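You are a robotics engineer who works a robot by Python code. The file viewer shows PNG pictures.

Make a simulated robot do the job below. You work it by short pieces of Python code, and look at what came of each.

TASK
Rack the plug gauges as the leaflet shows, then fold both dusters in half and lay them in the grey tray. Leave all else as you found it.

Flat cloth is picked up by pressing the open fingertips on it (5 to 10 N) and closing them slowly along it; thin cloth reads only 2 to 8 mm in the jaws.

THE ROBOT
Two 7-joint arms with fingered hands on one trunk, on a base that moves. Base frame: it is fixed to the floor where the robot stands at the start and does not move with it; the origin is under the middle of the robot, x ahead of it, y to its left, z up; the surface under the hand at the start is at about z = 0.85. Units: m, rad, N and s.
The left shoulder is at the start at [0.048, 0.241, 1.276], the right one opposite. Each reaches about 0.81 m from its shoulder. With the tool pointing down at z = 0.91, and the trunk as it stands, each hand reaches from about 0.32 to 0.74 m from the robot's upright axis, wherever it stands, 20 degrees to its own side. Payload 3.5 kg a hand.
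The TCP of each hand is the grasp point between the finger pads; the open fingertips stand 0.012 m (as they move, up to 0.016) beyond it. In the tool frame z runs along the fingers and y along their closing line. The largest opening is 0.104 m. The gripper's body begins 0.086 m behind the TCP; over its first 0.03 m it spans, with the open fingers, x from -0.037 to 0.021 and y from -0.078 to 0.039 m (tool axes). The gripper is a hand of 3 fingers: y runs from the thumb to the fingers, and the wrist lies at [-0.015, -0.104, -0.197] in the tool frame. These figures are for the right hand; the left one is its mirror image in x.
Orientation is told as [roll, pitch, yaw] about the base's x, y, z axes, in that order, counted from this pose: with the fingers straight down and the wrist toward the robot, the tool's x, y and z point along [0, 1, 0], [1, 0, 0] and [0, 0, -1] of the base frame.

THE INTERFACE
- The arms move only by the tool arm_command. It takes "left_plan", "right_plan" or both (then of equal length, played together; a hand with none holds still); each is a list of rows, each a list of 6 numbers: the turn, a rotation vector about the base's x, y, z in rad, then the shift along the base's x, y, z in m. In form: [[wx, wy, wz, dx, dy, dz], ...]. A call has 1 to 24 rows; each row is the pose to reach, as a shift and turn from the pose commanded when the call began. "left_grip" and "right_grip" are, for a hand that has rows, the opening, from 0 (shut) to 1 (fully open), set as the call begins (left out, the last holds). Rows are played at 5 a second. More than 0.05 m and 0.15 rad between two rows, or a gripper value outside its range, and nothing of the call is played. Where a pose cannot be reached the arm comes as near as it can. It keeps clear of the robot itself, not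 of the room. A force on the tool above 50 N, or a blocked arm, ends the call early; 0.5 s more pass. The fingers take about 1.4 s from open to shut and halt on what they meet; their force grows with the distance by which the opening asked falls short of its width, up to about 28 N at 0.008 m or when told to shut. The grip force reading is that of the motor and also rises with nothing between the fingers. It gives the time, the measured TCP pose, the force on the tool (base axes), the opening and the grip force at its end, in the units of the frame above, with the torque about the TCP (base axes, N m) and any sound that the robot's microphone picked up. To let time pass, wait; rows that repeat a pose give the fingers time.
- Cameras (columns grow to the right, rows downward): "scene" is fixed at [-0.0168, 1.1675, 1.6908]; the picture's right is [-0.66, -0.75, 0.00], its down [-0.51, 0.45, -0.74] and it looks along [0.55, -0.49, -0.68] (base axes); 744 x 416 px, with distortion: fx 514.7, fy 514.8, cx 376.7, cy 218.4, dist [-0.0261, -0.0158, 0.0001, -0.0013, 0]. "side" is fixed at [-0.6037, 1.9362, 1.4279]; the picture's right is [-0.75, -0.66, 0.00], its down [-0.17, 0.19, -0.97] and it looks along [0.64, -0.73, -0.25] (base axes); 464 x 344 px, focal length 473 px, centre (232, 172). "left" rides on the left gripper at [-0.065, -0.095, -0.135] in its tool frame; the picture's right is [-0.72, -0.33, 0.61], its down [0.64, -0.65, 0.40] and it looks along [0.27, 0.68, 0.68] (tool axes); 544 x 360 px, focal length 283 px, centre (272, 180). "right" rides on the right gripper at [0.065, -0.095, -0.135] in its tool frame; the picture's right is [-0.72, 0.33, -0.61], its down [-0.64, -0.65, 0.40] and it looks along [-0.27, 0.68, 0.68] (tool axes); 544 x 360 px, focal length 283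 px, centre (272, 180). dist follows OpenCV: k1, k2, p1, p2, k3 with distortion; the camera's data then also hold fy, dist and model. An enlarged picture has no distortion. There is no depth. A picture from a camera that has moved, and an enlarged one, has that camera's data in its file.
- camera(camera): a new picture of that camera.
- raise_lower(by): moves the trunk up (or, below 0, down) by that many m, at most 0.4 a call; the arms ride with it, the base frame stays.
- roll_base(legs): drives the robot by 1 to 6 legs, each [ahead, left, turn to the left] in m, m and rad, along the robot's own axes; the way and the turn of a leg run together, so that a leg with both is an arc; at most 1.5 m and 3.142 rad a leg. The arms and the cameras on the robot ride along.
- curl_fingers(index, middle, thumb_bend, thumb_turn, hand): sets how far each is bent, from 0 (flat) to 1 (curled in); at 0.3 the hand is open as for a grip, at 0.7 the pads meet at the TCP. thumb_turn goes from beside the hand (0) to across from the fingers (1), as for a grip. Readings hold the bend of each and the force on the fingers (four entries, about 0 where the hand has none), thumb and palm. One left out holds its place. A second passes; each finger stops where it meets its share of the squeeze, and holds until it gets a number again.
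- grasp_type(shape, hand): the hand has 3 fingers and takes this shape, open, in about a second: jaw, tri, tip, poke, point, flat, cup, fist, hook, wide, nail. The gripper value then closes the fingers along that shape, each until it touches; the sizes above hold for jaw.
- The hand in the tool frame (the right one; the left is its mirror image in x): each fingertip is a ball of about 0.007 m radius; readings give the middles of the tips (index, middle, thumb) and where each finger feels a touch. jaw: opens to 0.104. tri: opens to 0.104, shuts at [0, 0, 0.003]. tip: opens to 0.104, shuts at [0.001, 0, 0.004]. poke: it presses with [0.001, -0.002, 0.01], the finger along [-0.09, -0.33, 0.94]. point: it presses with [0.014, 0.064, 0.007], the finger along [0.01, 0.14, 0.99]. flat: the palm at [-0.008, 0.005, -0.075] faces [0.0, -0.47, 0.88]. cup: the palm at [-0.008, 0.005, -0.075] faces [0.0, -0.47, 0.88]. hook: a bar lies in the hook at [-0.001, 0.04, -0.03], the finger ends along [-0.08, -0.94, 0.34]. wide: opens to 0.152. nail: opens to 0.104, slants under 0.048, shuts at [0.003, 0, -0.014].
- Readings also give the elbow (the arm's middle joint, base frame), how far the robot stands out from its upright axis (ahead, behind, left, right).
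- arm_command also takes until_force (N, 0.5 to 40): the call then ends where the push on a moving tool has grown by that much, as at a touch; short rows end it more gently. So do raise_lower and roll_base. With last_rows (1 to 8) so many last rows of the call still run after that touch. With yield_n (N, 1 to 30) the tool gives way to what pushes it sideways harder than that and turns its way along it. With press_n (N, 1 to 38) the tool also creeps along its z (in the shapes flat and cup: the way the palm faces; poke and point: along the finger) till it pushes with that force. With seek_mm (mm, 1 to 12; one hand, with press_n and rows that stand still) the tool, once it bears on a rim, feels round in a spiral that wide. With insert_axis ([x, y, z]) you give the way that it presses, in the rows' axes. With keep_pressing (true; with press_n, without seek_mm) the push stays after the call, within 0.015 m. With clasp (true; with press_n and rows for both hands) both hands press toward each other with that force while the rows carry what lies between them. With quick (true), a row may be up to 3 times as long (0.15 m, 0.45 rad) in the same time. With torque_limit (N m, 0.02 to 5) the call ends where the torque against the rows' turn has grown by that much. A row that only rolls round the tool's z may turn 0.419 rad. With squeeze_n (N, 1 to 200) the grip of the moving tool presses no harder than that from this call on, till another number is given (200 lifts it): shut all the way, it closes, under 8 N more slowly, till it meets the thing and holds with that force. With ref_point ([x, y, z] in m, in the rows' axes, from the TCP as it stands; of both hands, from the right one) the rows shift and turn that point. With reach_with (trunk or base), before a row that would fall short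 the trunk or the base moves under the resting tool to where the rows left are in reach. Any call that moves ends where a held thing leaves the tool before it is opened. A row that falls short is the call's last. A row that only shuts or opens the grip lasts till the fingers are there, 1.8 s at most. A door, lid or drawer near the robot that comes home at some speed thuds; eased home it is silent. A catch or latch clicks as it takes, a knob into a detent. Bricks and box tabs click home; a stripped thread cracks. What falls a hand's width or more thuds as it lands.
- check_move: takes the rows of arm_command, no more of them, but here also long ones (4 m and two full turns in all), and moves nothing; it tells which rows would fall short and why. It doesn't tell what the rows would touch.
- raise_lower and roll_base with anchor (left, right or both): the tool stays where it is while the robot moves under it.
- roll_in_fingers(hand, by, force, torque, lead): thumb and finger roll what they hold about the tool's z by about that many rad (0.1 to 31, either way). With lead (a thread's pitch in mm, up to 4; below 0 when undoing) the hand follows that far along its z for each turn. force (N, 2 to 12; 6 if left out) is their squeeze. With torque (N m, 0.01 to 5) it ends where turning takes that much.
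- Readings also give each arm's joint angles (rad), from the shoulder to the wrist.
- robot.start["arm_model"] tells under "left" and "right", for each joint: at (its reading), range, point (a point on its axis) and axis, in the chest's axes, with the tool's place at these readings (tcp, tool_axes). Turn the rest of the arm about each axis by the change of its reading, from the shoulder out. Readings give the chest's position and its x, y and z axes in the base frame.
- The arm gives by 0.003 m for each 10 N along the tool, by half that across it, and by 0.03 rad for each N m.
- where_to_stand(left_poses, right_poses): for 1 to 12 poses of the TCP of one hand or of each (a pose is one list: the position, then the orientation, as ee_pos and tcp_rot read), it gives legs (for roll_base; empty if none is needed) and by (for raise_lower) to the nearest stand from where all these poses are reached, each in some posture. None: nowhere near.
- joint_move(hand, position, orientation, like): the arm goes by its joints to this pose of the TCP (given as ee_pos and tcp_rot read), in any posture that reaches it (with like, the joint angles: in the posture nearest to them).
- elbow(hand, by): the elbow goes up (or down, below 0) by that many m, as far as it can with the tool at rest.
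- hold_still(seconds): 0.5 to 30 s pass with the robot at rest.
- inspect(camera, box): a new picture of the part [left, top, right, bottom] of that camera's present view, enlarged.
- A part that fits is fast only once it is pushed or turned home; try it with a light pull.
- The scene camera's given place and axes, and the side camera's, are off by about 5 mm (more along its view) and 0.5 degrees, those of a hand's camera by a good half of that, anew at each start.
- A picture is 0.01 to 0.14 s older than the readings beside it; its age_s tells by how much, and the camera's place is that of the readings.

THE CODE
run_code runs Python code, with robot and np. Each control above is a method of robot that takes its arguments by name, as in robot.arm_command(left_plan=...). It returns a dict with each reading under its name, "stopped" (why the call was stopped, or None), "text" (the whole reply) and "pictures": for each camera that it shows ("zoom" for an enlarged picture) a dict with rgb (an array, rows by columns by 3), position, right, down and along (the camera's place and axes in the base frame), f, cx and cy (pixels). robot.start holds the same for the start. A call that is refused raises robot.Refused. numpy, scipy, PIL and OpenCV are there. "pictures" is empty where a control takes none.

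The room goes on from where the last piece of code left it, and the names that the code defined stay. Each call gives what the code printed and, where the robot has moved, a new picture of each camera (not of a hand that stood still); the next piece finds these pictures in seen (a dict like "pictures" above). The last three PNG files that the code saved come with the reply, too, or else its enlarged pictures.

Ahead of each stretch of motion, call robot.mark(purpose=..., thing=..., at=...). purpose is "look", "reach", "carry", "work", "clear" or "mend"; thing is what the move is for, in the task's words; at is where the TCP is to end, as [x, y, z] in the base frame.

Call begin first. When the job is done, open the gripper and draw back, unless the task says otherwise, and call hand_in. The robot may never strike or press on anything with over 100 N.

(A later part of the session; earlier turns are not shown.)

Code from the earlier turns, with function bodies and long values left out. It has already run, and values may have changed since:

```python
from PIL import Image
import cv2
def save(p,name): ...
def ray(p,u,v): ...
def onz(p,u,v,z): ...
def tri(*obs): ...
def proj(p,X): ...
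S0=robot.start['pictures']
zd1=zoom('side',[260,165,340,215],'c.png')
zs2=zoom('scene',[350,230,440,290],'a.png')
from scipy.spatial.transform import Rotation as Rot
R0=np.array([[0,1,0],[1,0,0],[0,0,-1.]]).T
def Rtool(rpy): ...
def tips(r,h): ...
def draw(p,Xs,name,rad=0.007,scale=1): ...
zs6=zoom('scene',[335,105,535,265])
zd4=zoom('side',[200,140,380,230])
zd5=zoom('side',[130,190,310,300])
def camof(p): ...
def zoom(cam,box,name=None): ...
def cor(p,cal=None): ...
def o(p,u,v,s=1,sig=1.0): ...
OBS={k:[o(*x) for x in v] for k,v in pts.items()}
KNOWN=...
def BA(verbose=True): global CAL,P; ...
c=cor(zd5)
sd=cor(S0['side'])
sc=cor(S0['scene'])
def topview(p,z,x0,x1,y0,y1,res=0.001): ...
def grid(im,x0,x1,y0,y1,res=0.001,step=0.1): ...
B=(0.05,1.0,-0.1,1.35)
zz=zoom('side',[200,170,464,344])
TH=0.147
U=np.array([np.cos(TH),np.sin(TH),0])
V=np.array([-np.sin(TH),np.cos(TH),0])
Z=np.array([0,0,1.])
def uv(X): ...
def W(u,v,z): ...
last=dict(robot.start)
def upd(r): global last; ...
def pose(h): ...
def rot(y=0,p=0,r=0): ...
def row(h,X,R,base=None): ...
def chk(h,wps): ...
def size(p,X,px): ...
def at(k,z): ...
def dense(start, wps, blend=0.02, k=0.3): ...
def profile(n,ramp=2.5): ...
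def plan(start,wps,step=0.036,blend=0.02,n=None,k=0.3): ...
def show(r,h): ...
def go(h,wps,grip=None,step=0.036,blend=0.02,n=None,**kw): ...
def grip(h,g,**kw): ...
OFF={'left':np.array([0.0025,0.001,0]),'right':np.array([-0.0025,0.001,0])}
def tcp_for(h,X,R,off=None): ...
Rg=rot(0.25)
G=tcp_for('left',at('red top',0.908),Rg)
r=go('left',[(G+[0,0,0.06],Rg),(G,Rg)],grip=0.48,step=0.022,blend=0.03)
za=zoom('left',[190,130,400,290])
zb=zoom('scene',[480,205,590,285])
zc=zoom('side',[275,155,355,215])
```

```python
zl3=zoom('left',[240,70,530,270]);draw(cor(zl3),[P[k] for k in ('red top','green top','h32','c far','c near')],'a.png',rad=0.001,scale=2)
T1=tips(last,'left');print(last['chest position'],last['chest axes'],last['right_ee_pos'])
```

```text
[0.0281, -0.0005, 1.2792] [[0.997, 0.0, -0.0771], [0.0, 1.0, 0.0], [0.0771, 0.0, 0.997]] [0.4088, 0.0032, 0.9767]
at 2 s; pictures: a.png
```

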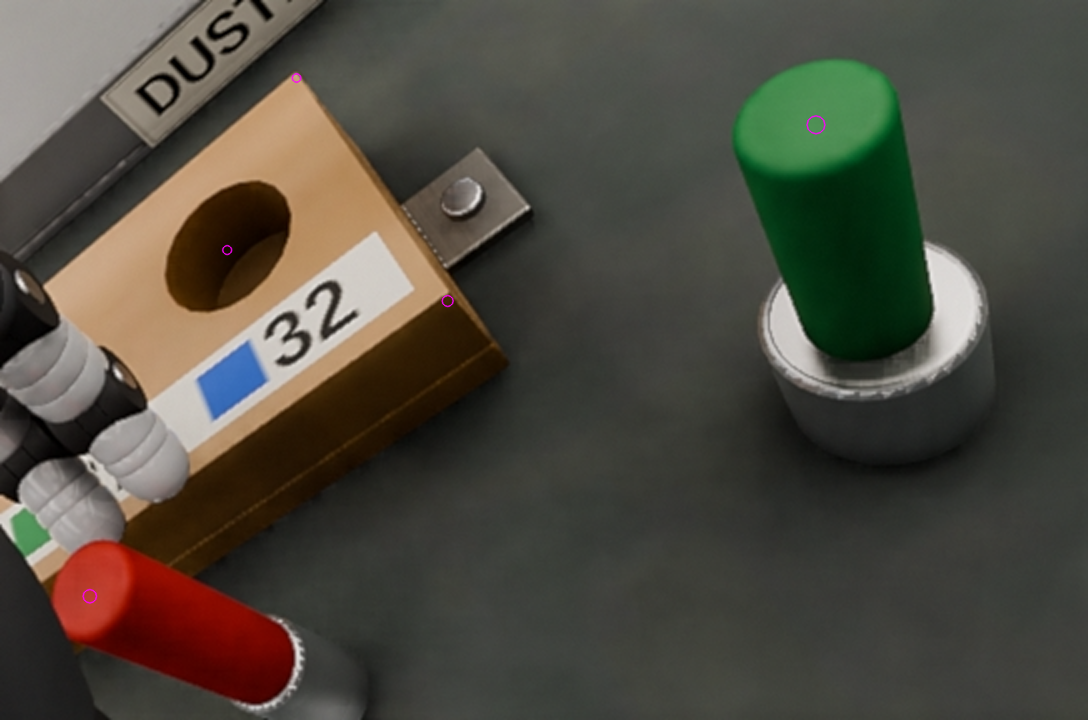

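```python
OBS['red top'].append(o(zl3,94,591,2,1.5));OBS['green top'].append(o(zl3,816,118,2,1.5));OBS['h32'].append(o(zl3,228,246,2));OBS['c far'].append(o(zl3,297,71,2));OBS['c near'].append(o(zl3,449,292,2))
KNOWN+=[(T1[0],o(za,461,314,2,2)),(T1[1],o(za,381,382,2,2)),(T1[1],o(zb,291,231,1,2)),(T1[0],o(zb,306,206,1,2)),(T1[2],o(zb,451,280,1,2)),(T1[1],o(zc,354,349,2,1.5)),(T1[2],o(zc,549,366,2,1.5))]
BA()
X,R=pose('left');print('gauge in tool',R0.T@R.inv().apply(P['red top']-X))
```

```text
cost 20.750722417433707 238 120
{'scene': array([ 0.0021,  0.0088, -0.    , -0.0012, -0.0083,  0.0023]), 'side': array([-0.0048, -0.0032, -0.0023, -0.0026,  0.0006, -0.0048]), 'left': array([ 0.0051,  0.0001, -0.001 , -0.002 , -0.0002,  0.0111]), 'right': array([ 0.0029,  0.0041, -0.0002,  0.0018,  0.0003, -0.0011])}
red top [0.3286 0.4004 0.9254] [0.4 0.5 0.5] [0.4, 0.7, 0.6, 1.7]
green top [0.3409 0.2928 0.9259] [0.5 0.6 0.6] [0.6, 0.3, 0.4, 0.6]
h32 [0.4206 0.3835 0.8819] [0.6 0.5 0.6] [0.2, 0.2, 0.8, 0.3]
h27 [0.4125 0.439  0.882 ] [0.6 0.6 0.7] [0.2, 0.3, 0.1]
h22 [0.4051 0.4901 0.8822] [0.9 1.1 0.9] [0.0, 0.1]
h18 [0.3983 0.5368 0.8823] [0.9 1.1 0.9] [0.1, 0.2]
c far [0.4565 0.3549 0.8824] [0.7 0.6 0.6] [0.6, 0.7, 0.5, 0.8]
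c near [0.378  0.3436 0.8824] [0.6 0.5 0.6] [0.7, 0.5, 0.6]
bolt [0.3839 0.5796 0.8568] [1.  1.3 1.2] [0.3, 0.4]
c3 [0.4251 0.5726 0.8822] [1.  1.2 0.9] [0.1, 0.1]
c4 [0.3463 0.5618 0.8823] [0.8 1.1 0.9] [0.2, 0.3]
c4b [0.3464 0.5612 0.8513] [0.9 1.2 1.1] [0.3, 0.4]
blue top [0.8505 0.2714 0.9256] [2.3 1.9 1. ] [0.4, 1.1, 0.1]
yellow top [0.5299 0.6418 0.9261] [1.4 1.4 1. ] [0.3, 0.4]
tray FR [0.7928 0.2287 0.8807] [2.3 1.7 1.2] [0.5, 0.3, 0.8]
tray NR [0.5374 0.1915 0.881 ] [1.3 1.3 1.1] [0.3, 0.9, 0.8, 0.6]
tray NRb [0.5395 0.1896 0.8519] [1.4 1.3 1.2] [3.4, 0.7, 0.8, 0.5]
tray FL [0.7437 0.573  0.8806] [2.5 2.  1.5] [0.2, 0.4]
tray NL [0.4877 0.5341 0.8804] [1.5 1.7 1.4] [0.2, 0.7]
tray NLb [0.489  0.5349 0.8518] [1.5 1.7 1.4] [0.6, 1.2]
tab FR [0.9166 0.0632 0.8512] [2.9 2.5 1.4] [0.3, 0.1, 0.5]
w FR [0.5118 0.6722 0.8516] [2.1 2.1 2.4] [0.1, 0.3]
w FL [0.4879 0.8927 0.852 ] [2.  1.8 2.3] [0.2, 0.4]
w NR [0.2331 0.6436 0.8518] [1.2 1.8 2.1] [0.0, 0.1]
y FR [0.4795 0.9378 0.8515] [2.  1.9 2.2] [0.1, 0.1]
w11 [0.4409 0.699  0.8513] [1.8 1.9 2.3] [0.2, 0.4]
w22 [0.3691 0.7626 0.8513] [1.6 1.8 2.2] [0.0, 0.0]
w33 [0.2899 0.8275 0.8513] [1.4 1.7 2. ] [0.1, 0.1]
w13 [0.3032 0.6899 0.8516] [1.4 1.8 2.1] [0.0, 0.1]
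w31 [0.4268 0.8369 0.8514] [1.8 1.8 2.2] [0.5, 0.9]
y11 [0.4076 0.9611 0.8507] [1.8 1.8 2.1] [0.2, 0.4]
leaf R [0.6147 0.7689 0.8505] [2.6 2.1 2.5] [0.1, 0.2]
[array([-0.8, -5. ]), array([-1.3, -0.5]), array([-2.9,  0.4]), array([2.7, 0.5]), array([2., 0.]), array([-0.4, -2.5]), array([ 0., -0.]), array([-1.8, -1.1]), array([0.4, 1.3]), array([-0. ,  1.1]), array([1.5, 0.1]), array([-1.3, -0.5]), array([-0.7,  1.6]), array([ 2.2, -0.6]), array([-0.6,  0.6]), array([ 0.3, -0.6])]
gauge in tool [ 0.0018  0.0016 -0.0193]
at 2 s; pictures: none, as the robot has not moved
```

```python
r=grip('left',0.0,squeeze_n=20)
print(r['left_fingertips'],r['left_bend'])
zb=zoom('scene',[480,205,590,285]);draw(cor(zb),[],'b.png')
zc=zoom('side',[275,155,355,215]);draw(cor(zc),[],'c.png',scale=2)
```

```text
left t 4.3 stopped None pos [0.3273, 0.3982, 0.906] rot [0.0, 0.0, 0.25] F [-1.5, -0.4, 0.6] T [-0.01, 0.0, 0.0] w 0.0078 gf 14.0 ff [5.3, 5.4, 0.0, 0.1, 8.7, 0.0]
    left joints allow a turn about the tool's z of: [4.014, -1.571]
[[-0.0065, 0.0098, 0.0041], [0.0106, 0.0119, 0.0038], [-0.0009, -0.011, 0.0024]] [0.68, 0.66, 0.67, 1.0]
at 4 s; pictures: scene, left, side, b.png, c.png
```

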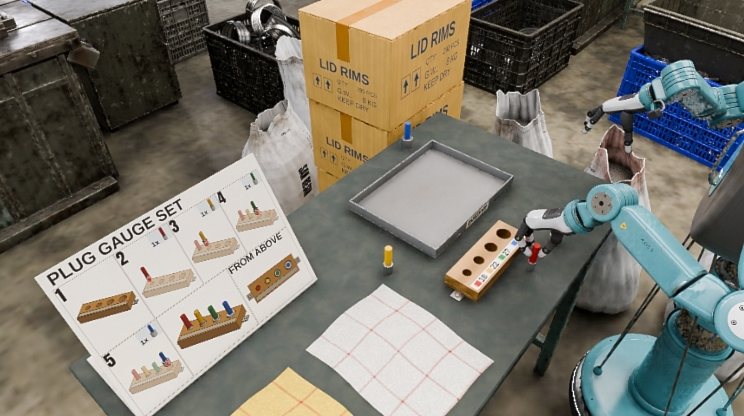

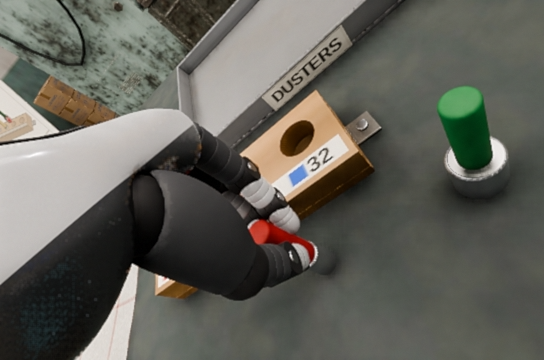

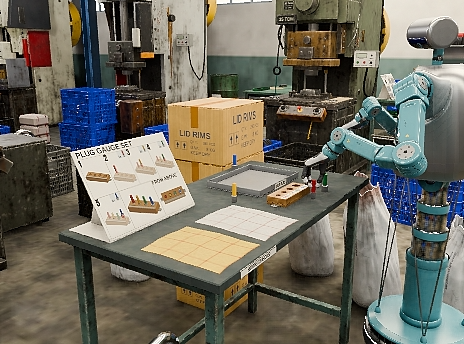

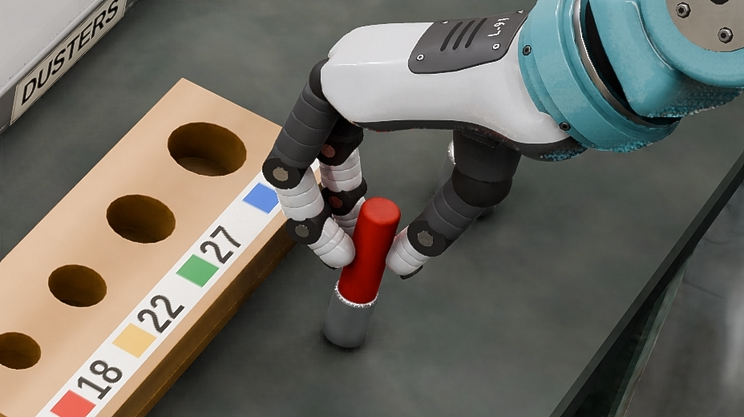

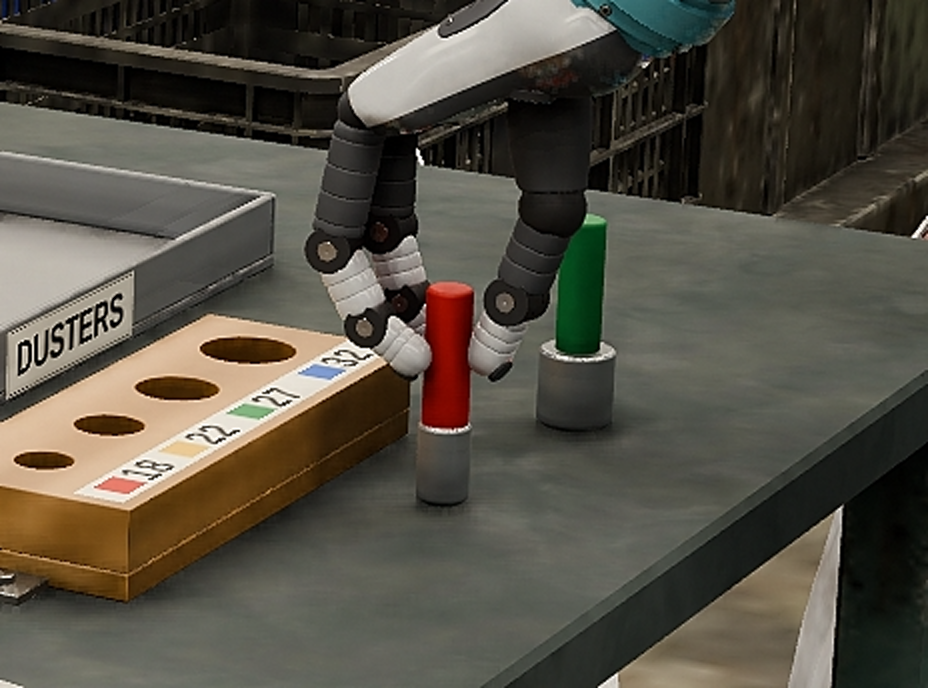

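```python
X,R=pose('left');off=R0.T@R.inv().apply(P['red top']-X);off[2]=0;print(off)
Rh=rot(0.3);H=tcp_for('left',at('h18',0.9425),Rh,off)
robot.mark(purpose='carry',thing='red plug gauge',at=list(map(float,H-[0,0,0.03])))
r=go('left',[(X+[0,0,0.052],R),(H+[0,0,0.016],Rh),(H,Rh)],step=0.028,blend=0.018)
print(H)
def circ(im,p,C,rad,scale,col=(255,0,255)):
    a=np.linspace(0,2*np.pi,60);q=np.array([proj(p,C+rad*np.array([np.cos(t),np.sin(t),0])) for t in a])*scale-.5
    cv2.polylines(im,[(q*16).astype(np.int32)],True,col,1,cv2.LINE_AA,4)
def boxat(cam,X,w,h):
    p=cor(dict(robot.camera(camera=cam)['pictures'][cam],cam=cam));u,v=proj(p,X);Hh,Ww=p['rgb'].shape[:2]
    l=int(np.clip(u-w/2,0,Ww-w));t=int(np.clip(v-h/2,0,Hh-h));return [l,t,l+w,t+h]
def view(cam,X,w,h,name,circles=(),scale=2):
    p=zoom(cam,boxat(cam,X,w,h));im=cv2.resize(np.ascontiguousarray(p['rgb']).astype(np.uint8),None,fx=scale,fy=scale,interpolation=cv2.INTER_CUBIC)
    for C,rad in circles: circ(im,cor(p),np.array(C),rad,scale)
    Image.fromarray(im).save(name);return p
def hover_views(h,hole,rad,zb):
    cs=[(at(hole,zb),rad),(at(hole,zb+0.028),rad),(at(hole,zb+0.0745),0.008)]
    a=view('scene',at(hole,0.91),100,56,'a.png',cs);b=view('side',at(hole,0.915),60,45,'b.png',cs);c=view(h,at(hole,0.895),130,86,'c.png',cs+[(P[hole],rad+.0011)]);return a,b,c
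hv=hover_views('left','h18',0.009,r['left_ee_pos'][2]-0.055)
```

```text
[0.0018 0.0018 0.    ]
left t 6.7 stopped None pos [0.3985, 0.535, 0.944] rot [-0.001, -0.002, 0.297] F [0.6, -0.8, -0.8] T [0.0, 0.02, -0.01] w 0.0061 gf 19.6 ff [10.0, 10.9, 0.0, 0.1, 16.4, 0.0]
    left joints allow a turn about the tool's z of: [2.967, -1.396]
[0.3971 0.5346 0.9425]
at 7 s; pictures: scene, left, side, a.png, b.png, c.png
```

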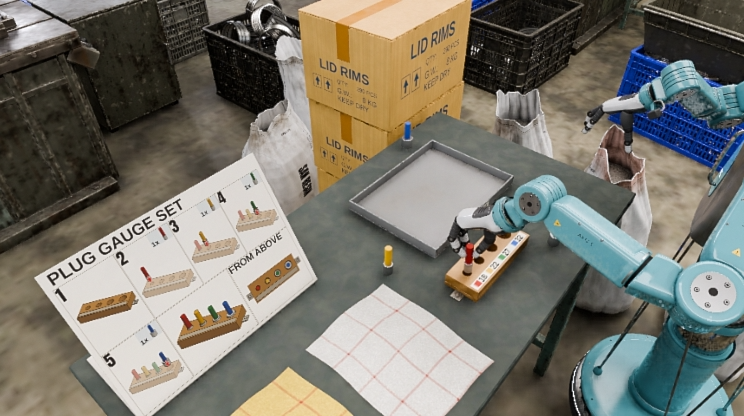

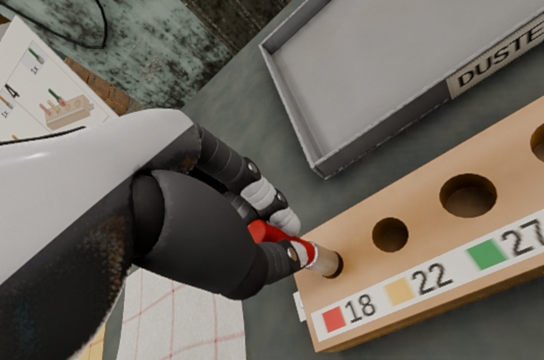

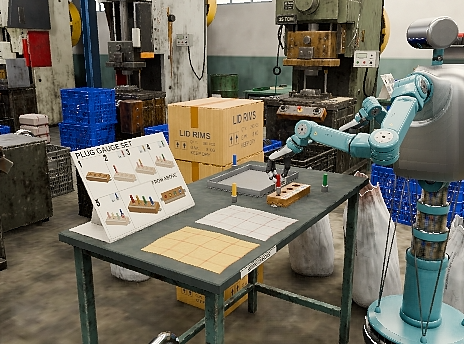

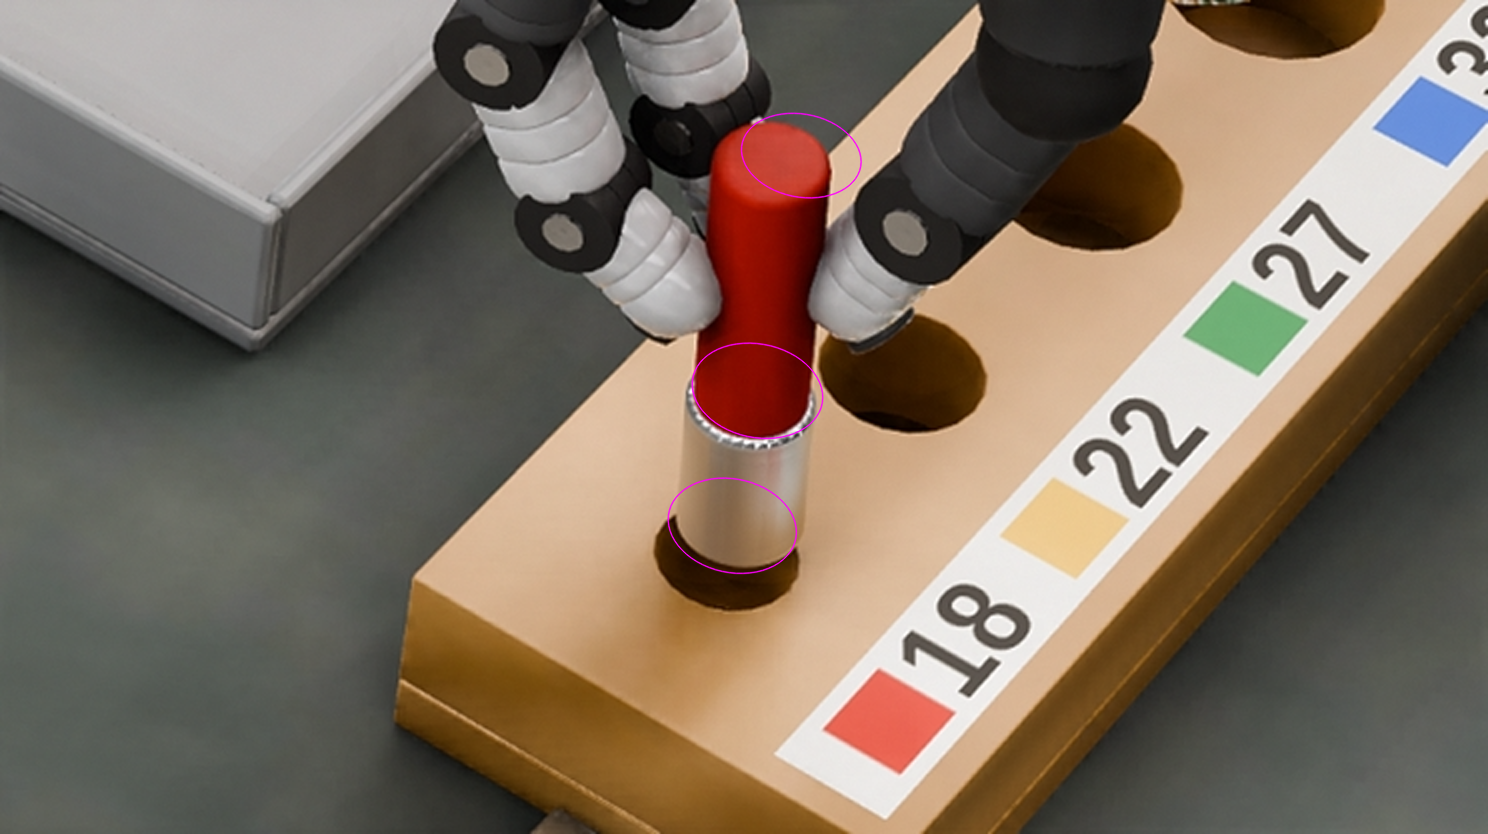

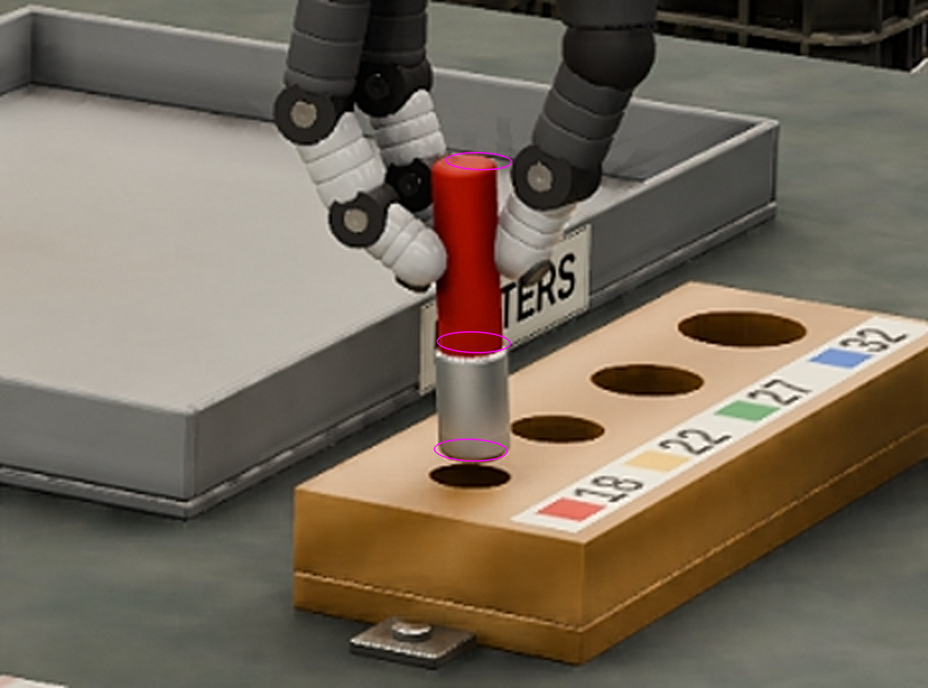

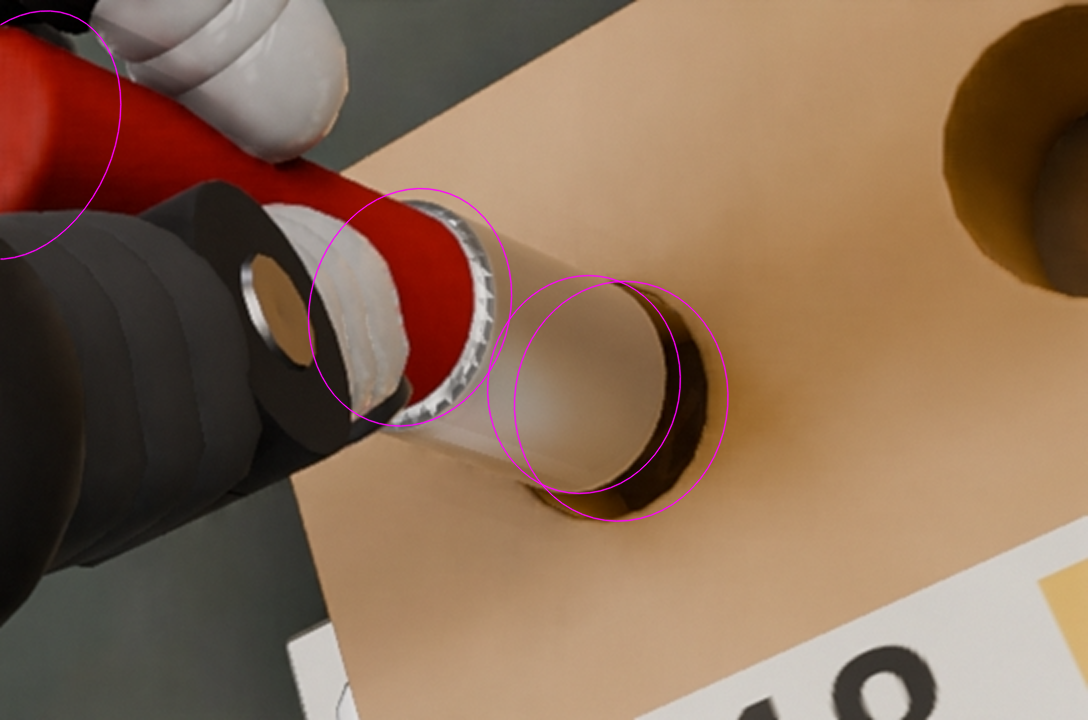

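```python
def insert(h,tilt,shift,gap,depth=0.029,L=0.055,force=6):
    # tilt: (dx,dy) per unit height of the gauge's axis; turn about its foot
    w=np.array([tilt[1],-tilt[0],0.]);Q=Rot.from_rotvec(w);foot=np.array([0,0,-L])
    d=foot-Q.apply(foot)+np.r_[shift,0]
    rows=[list(np.r_[w*.5,d*.5+[0,0,-gap*.2]]),list(np.r_[w,d+[0,0,-gap*.5]])]
    for z in np.linspace(gap*.5,gap+depth,8)[1:]: rows.append(list(np.r_[w,d+[0,0,-z]]))
    r=upd(robot.arm_command(**{h+'_plan':[[float(a) for a in x] for x in rows]},until_force=force));show(r,h);return r
r=insert('left',(0.02,0.066),(0.0003,0.0009),0.006)
hv=hover_views('left','h18',0.009,r['left_ee_pos'][2]-0.055)
```

```text
left t 9.2 stopped stopped in row 9 (left hand): the force on the tool changed by as much as was asked; the commanded pose now lies on the row's line, as far along as the tool got pos [0.3985, 0.5314, 0.9156] rot [0.058, -0.039, 0.296] F [-0.5, 0.1, 0.0] T [0.0, 0.0, -0.03] w 0.0076 gf 20.1 ff [9.2, 13.9, 0.1, 0.0, 16.9, 0.0]
    left joints allow a turn about the tool's z of: [3.142, -3.665] | stopped in row 9 (left hand): the force on the tool changed by as much as was asked; the commanded pose now lies on the row's line, as far along as the tool got
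at 9 s; pictures: scene, left, side, a.png, b.png, c.png
```

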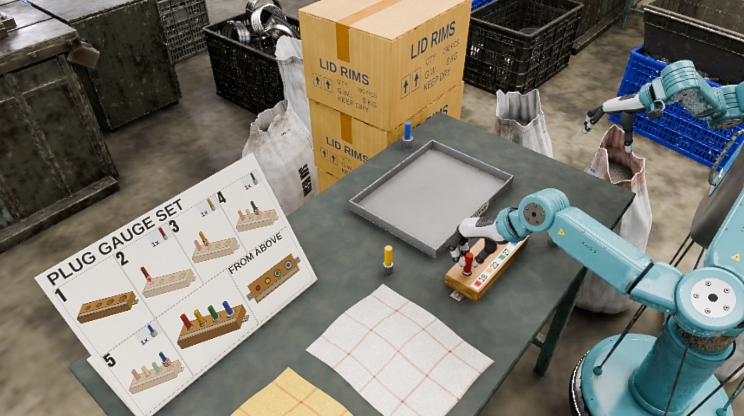

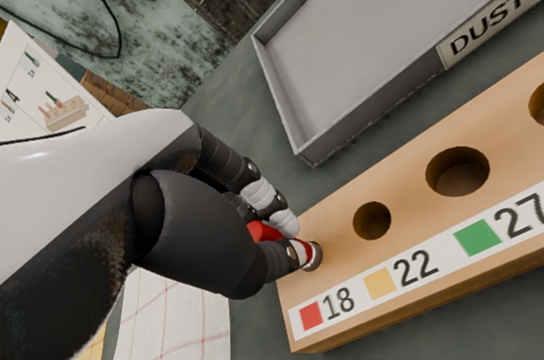

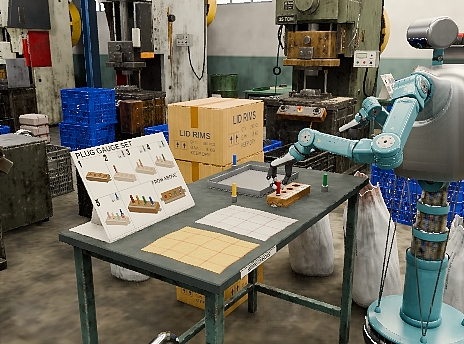

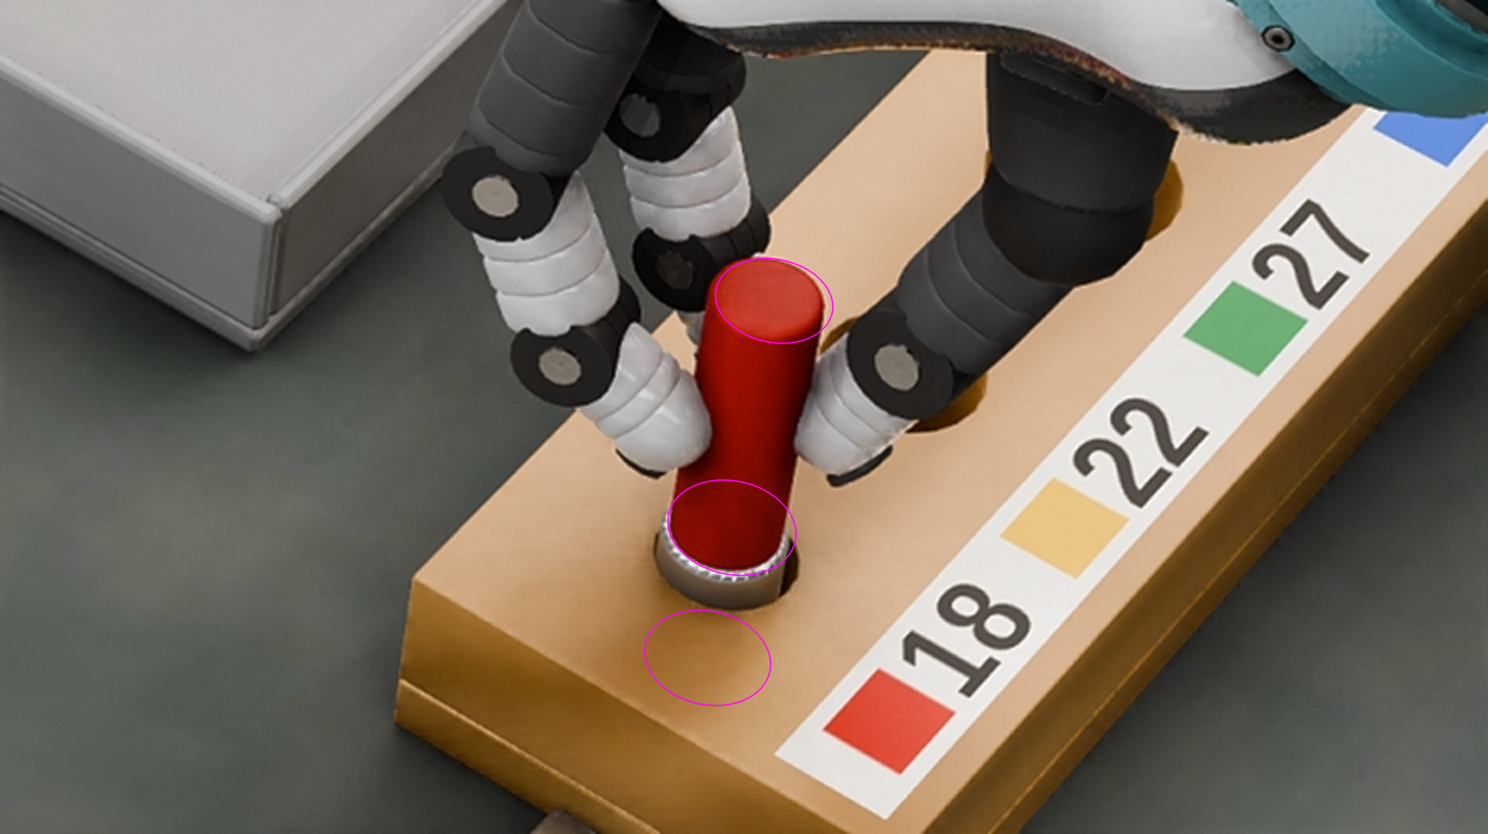

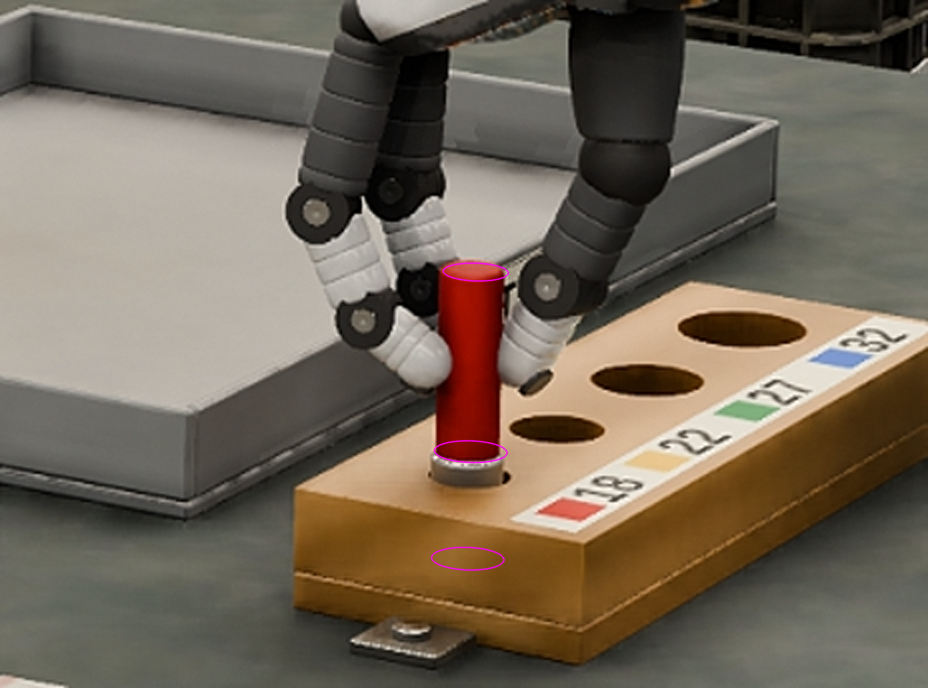

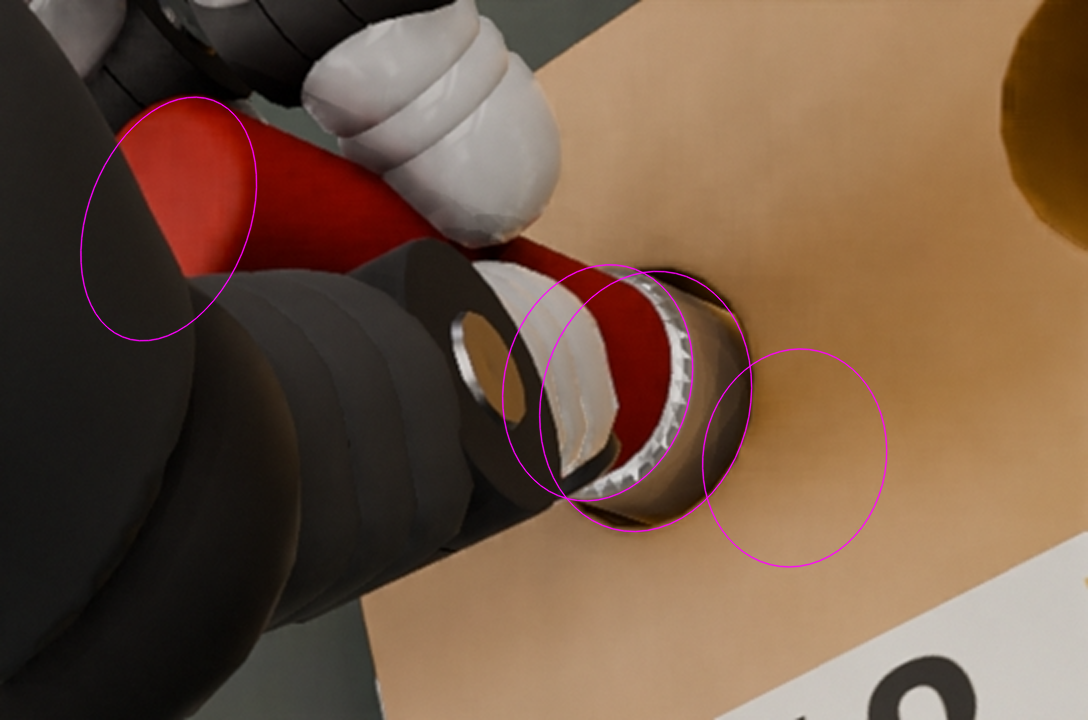

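```python
X,R=pose('left')
robot.mark(purpose='clear',thing='red plug gauge',at=list(map(float,X+[0,0,0.05])))
r=grip('left',0.42)
Rg=rot(0.4);G=tcp_for('left',at('yellow top',0.907),Rg,np.array([0.002,0.0015,0]))
robot.mark(purpose='reach',thing='yellow plug gauge',at=list(map(float,G)))
r=go('left',[(X+[0,0,0.058],R),(G+[0,0,0.06],Rg),(G,Rg)],step=0.034,blend=0.022)
print(G)
cs=[(at('yellow top',0.851),0.011),(at('yellow top',0.9255),0.008)]
a=view('scene',at('yellow top',0.9),100,56,'a.png',cs);b=view('side',at('yellow top',0.9),60,45,'b.png',cs);c=view('left',at('yellow top',0.89),150,100,'c.png',cs)
```

```text
left t 10.7 stopped None pos [0.398, 0.5324, 0.915] rot [0.058, -0.039, 0.296] F [-0.1, -1.0, -0.2] T [0.02, 0.02, 0.0] w 0.0425 gf 0.0 ff [0.0, 0.0, 0.1, 0.0, 0.1, 0.0]
    left joints allow a turn about the tool's z of: [3.142, -3.665]
left t 13.2 stopped None pos [0.528, 0.6392, 0.9068] rot [0.001, 0.001, 0.403] F [0.0, -1.0, -0.4] T [-0.02, 0.0, -0.01] w 0.0428 gf 0.0 ff [0.0, 0.0, 0.0, 0.0, 0.0, 0.0]
    left joints allow a turn about the tool's z of: [0.175, -1.222]
[0.5293 0.6394 0.907 ]
at 13 s; pictures: scene, left, side, a.png, b.png, c.png
```

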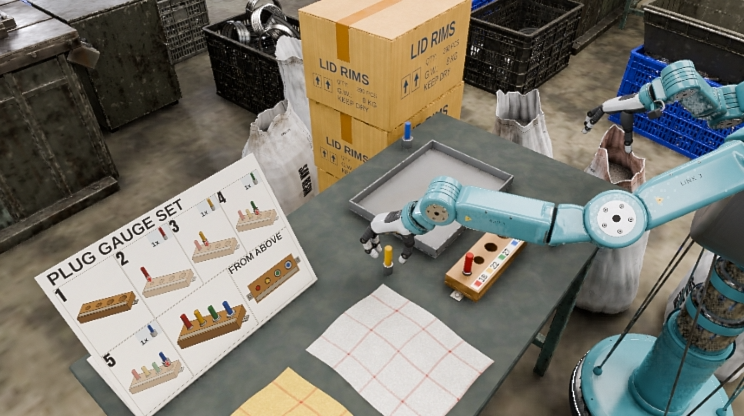

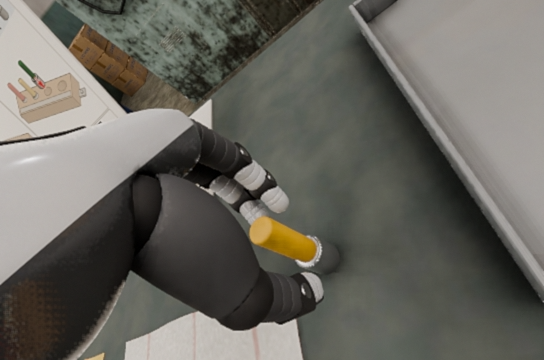

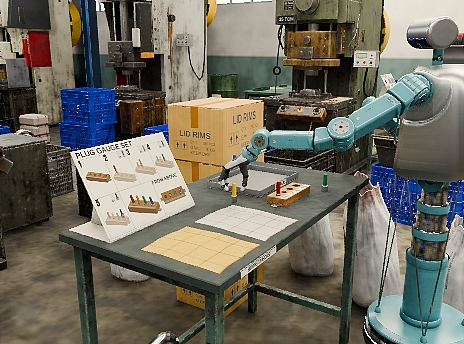

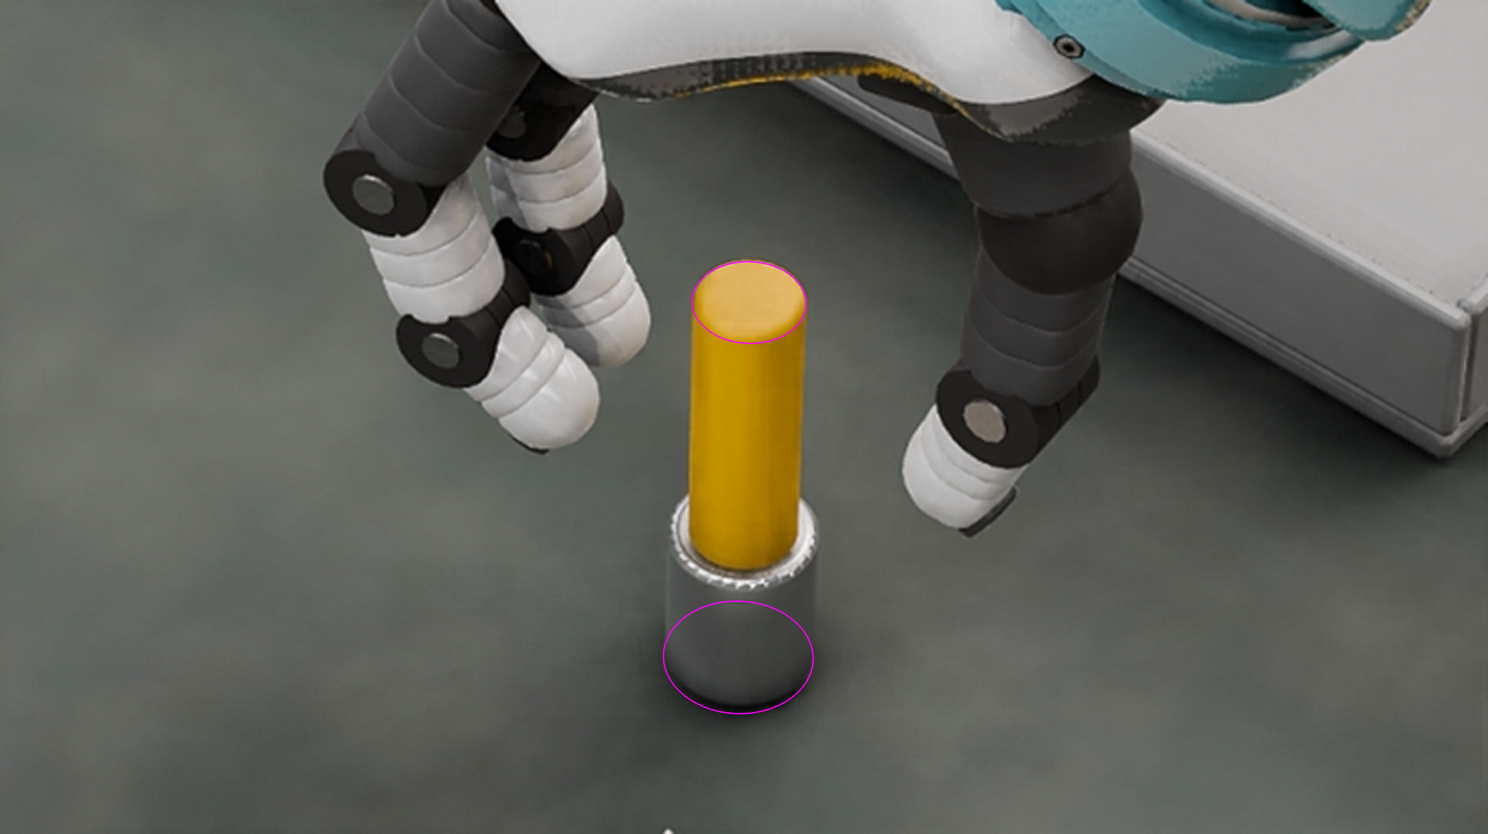

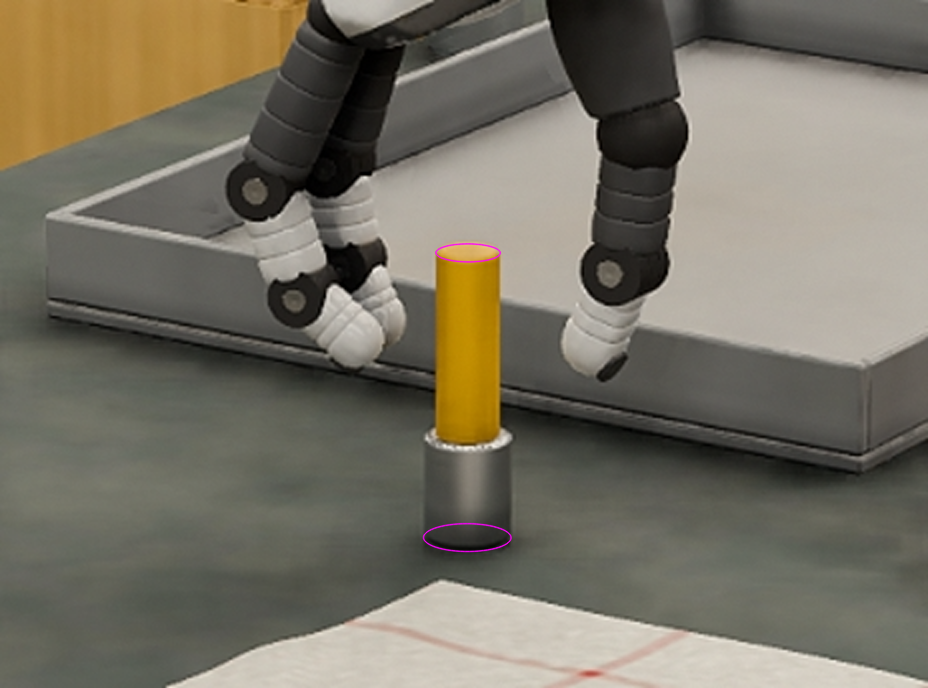

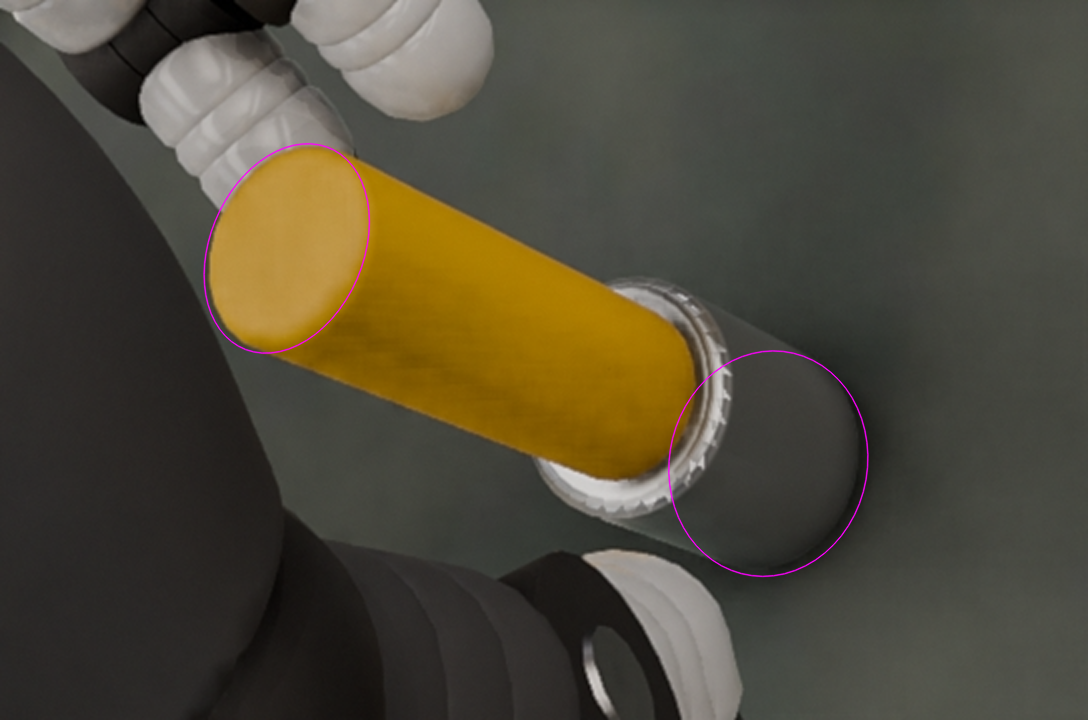

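```python
r=grip('left',0.0,squeeze_n=16)
X,R=pose('left');off=R0.T@R.inv().apply(P['yellow top']-X);off[2]=0;print(off,r['left_fingertips'])
Lg=X[2]-0.851
Rh=rot(0.2);H=tcp_for('left',at('h22',0.888+Lg),Rh,np.array([0.0015,0.0018,0]))
robot.mark(purpose='carry',thing='yellow plug gauge',at=list(map(float,H-[0,0,0.029])))
r=go('left',[(X+[-0.003,-0.003,0.056],R),(H+0.045*U+0.012*V+[0,0,0.018],rot(0.25),0.03),(H+[0,0,0.016],Rh,0.012),(H,Rh)],step=0.03,blend=0.018)
print(H,r['left_fingertips'])
hv=hover_views('left','h22',0.011,r['left_ee_pos'][2]-Lg)
```

```text
left t 15.6 stopped None pos [0.5284, 0.6388, 0.9071] rot [0.001, 0.001, 0.403] F [0.0, -0.4, 0.6] T [0.0, 0.01, 0.0] w 0.0049 gf 16.0 ff [0.0, 6.8, 0.0, 0.0, 12.5, 0.0]
    left joints allow a turn about the tool's z of: [0.175, -1.222]
[0.0022 0.0025 0.    ] [[-0.0044, -0.0003, 0.0013], [0.0121, 0.0099, 0.0042], [-0.001, -0.0099, 0.0019]]
left t 17.6 stopped stopped in row 8 (left hand): the held thing left the tool; the commanded pose is now the measured one pos [0.4681, 0.543, 0.9617] rot [0.004, -0.006, 0.295] F [-0.1, 0.3, -0.7] T [-0.01, 0.01, 0.0] w 0.0 gf 15.8 ff [0.1, 0.1, 0.0, 0.1, 0.1, 0.0]
    left joints allow a turn about the tool's z of: [1.396, -2.443] | stopped in row 8 (left hand): the held thing left the tool; the commanded pose is now the measured one
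[0.4037 0.4883 0.9441] [[-0.0085, -0.0004, 0.0033], [0.0114, 0.0016, 0.0033], [0.0018, -0.003, 0.0012]]
at 18 s; pictures: scene, left, side, a.png, b.png, c.png
```

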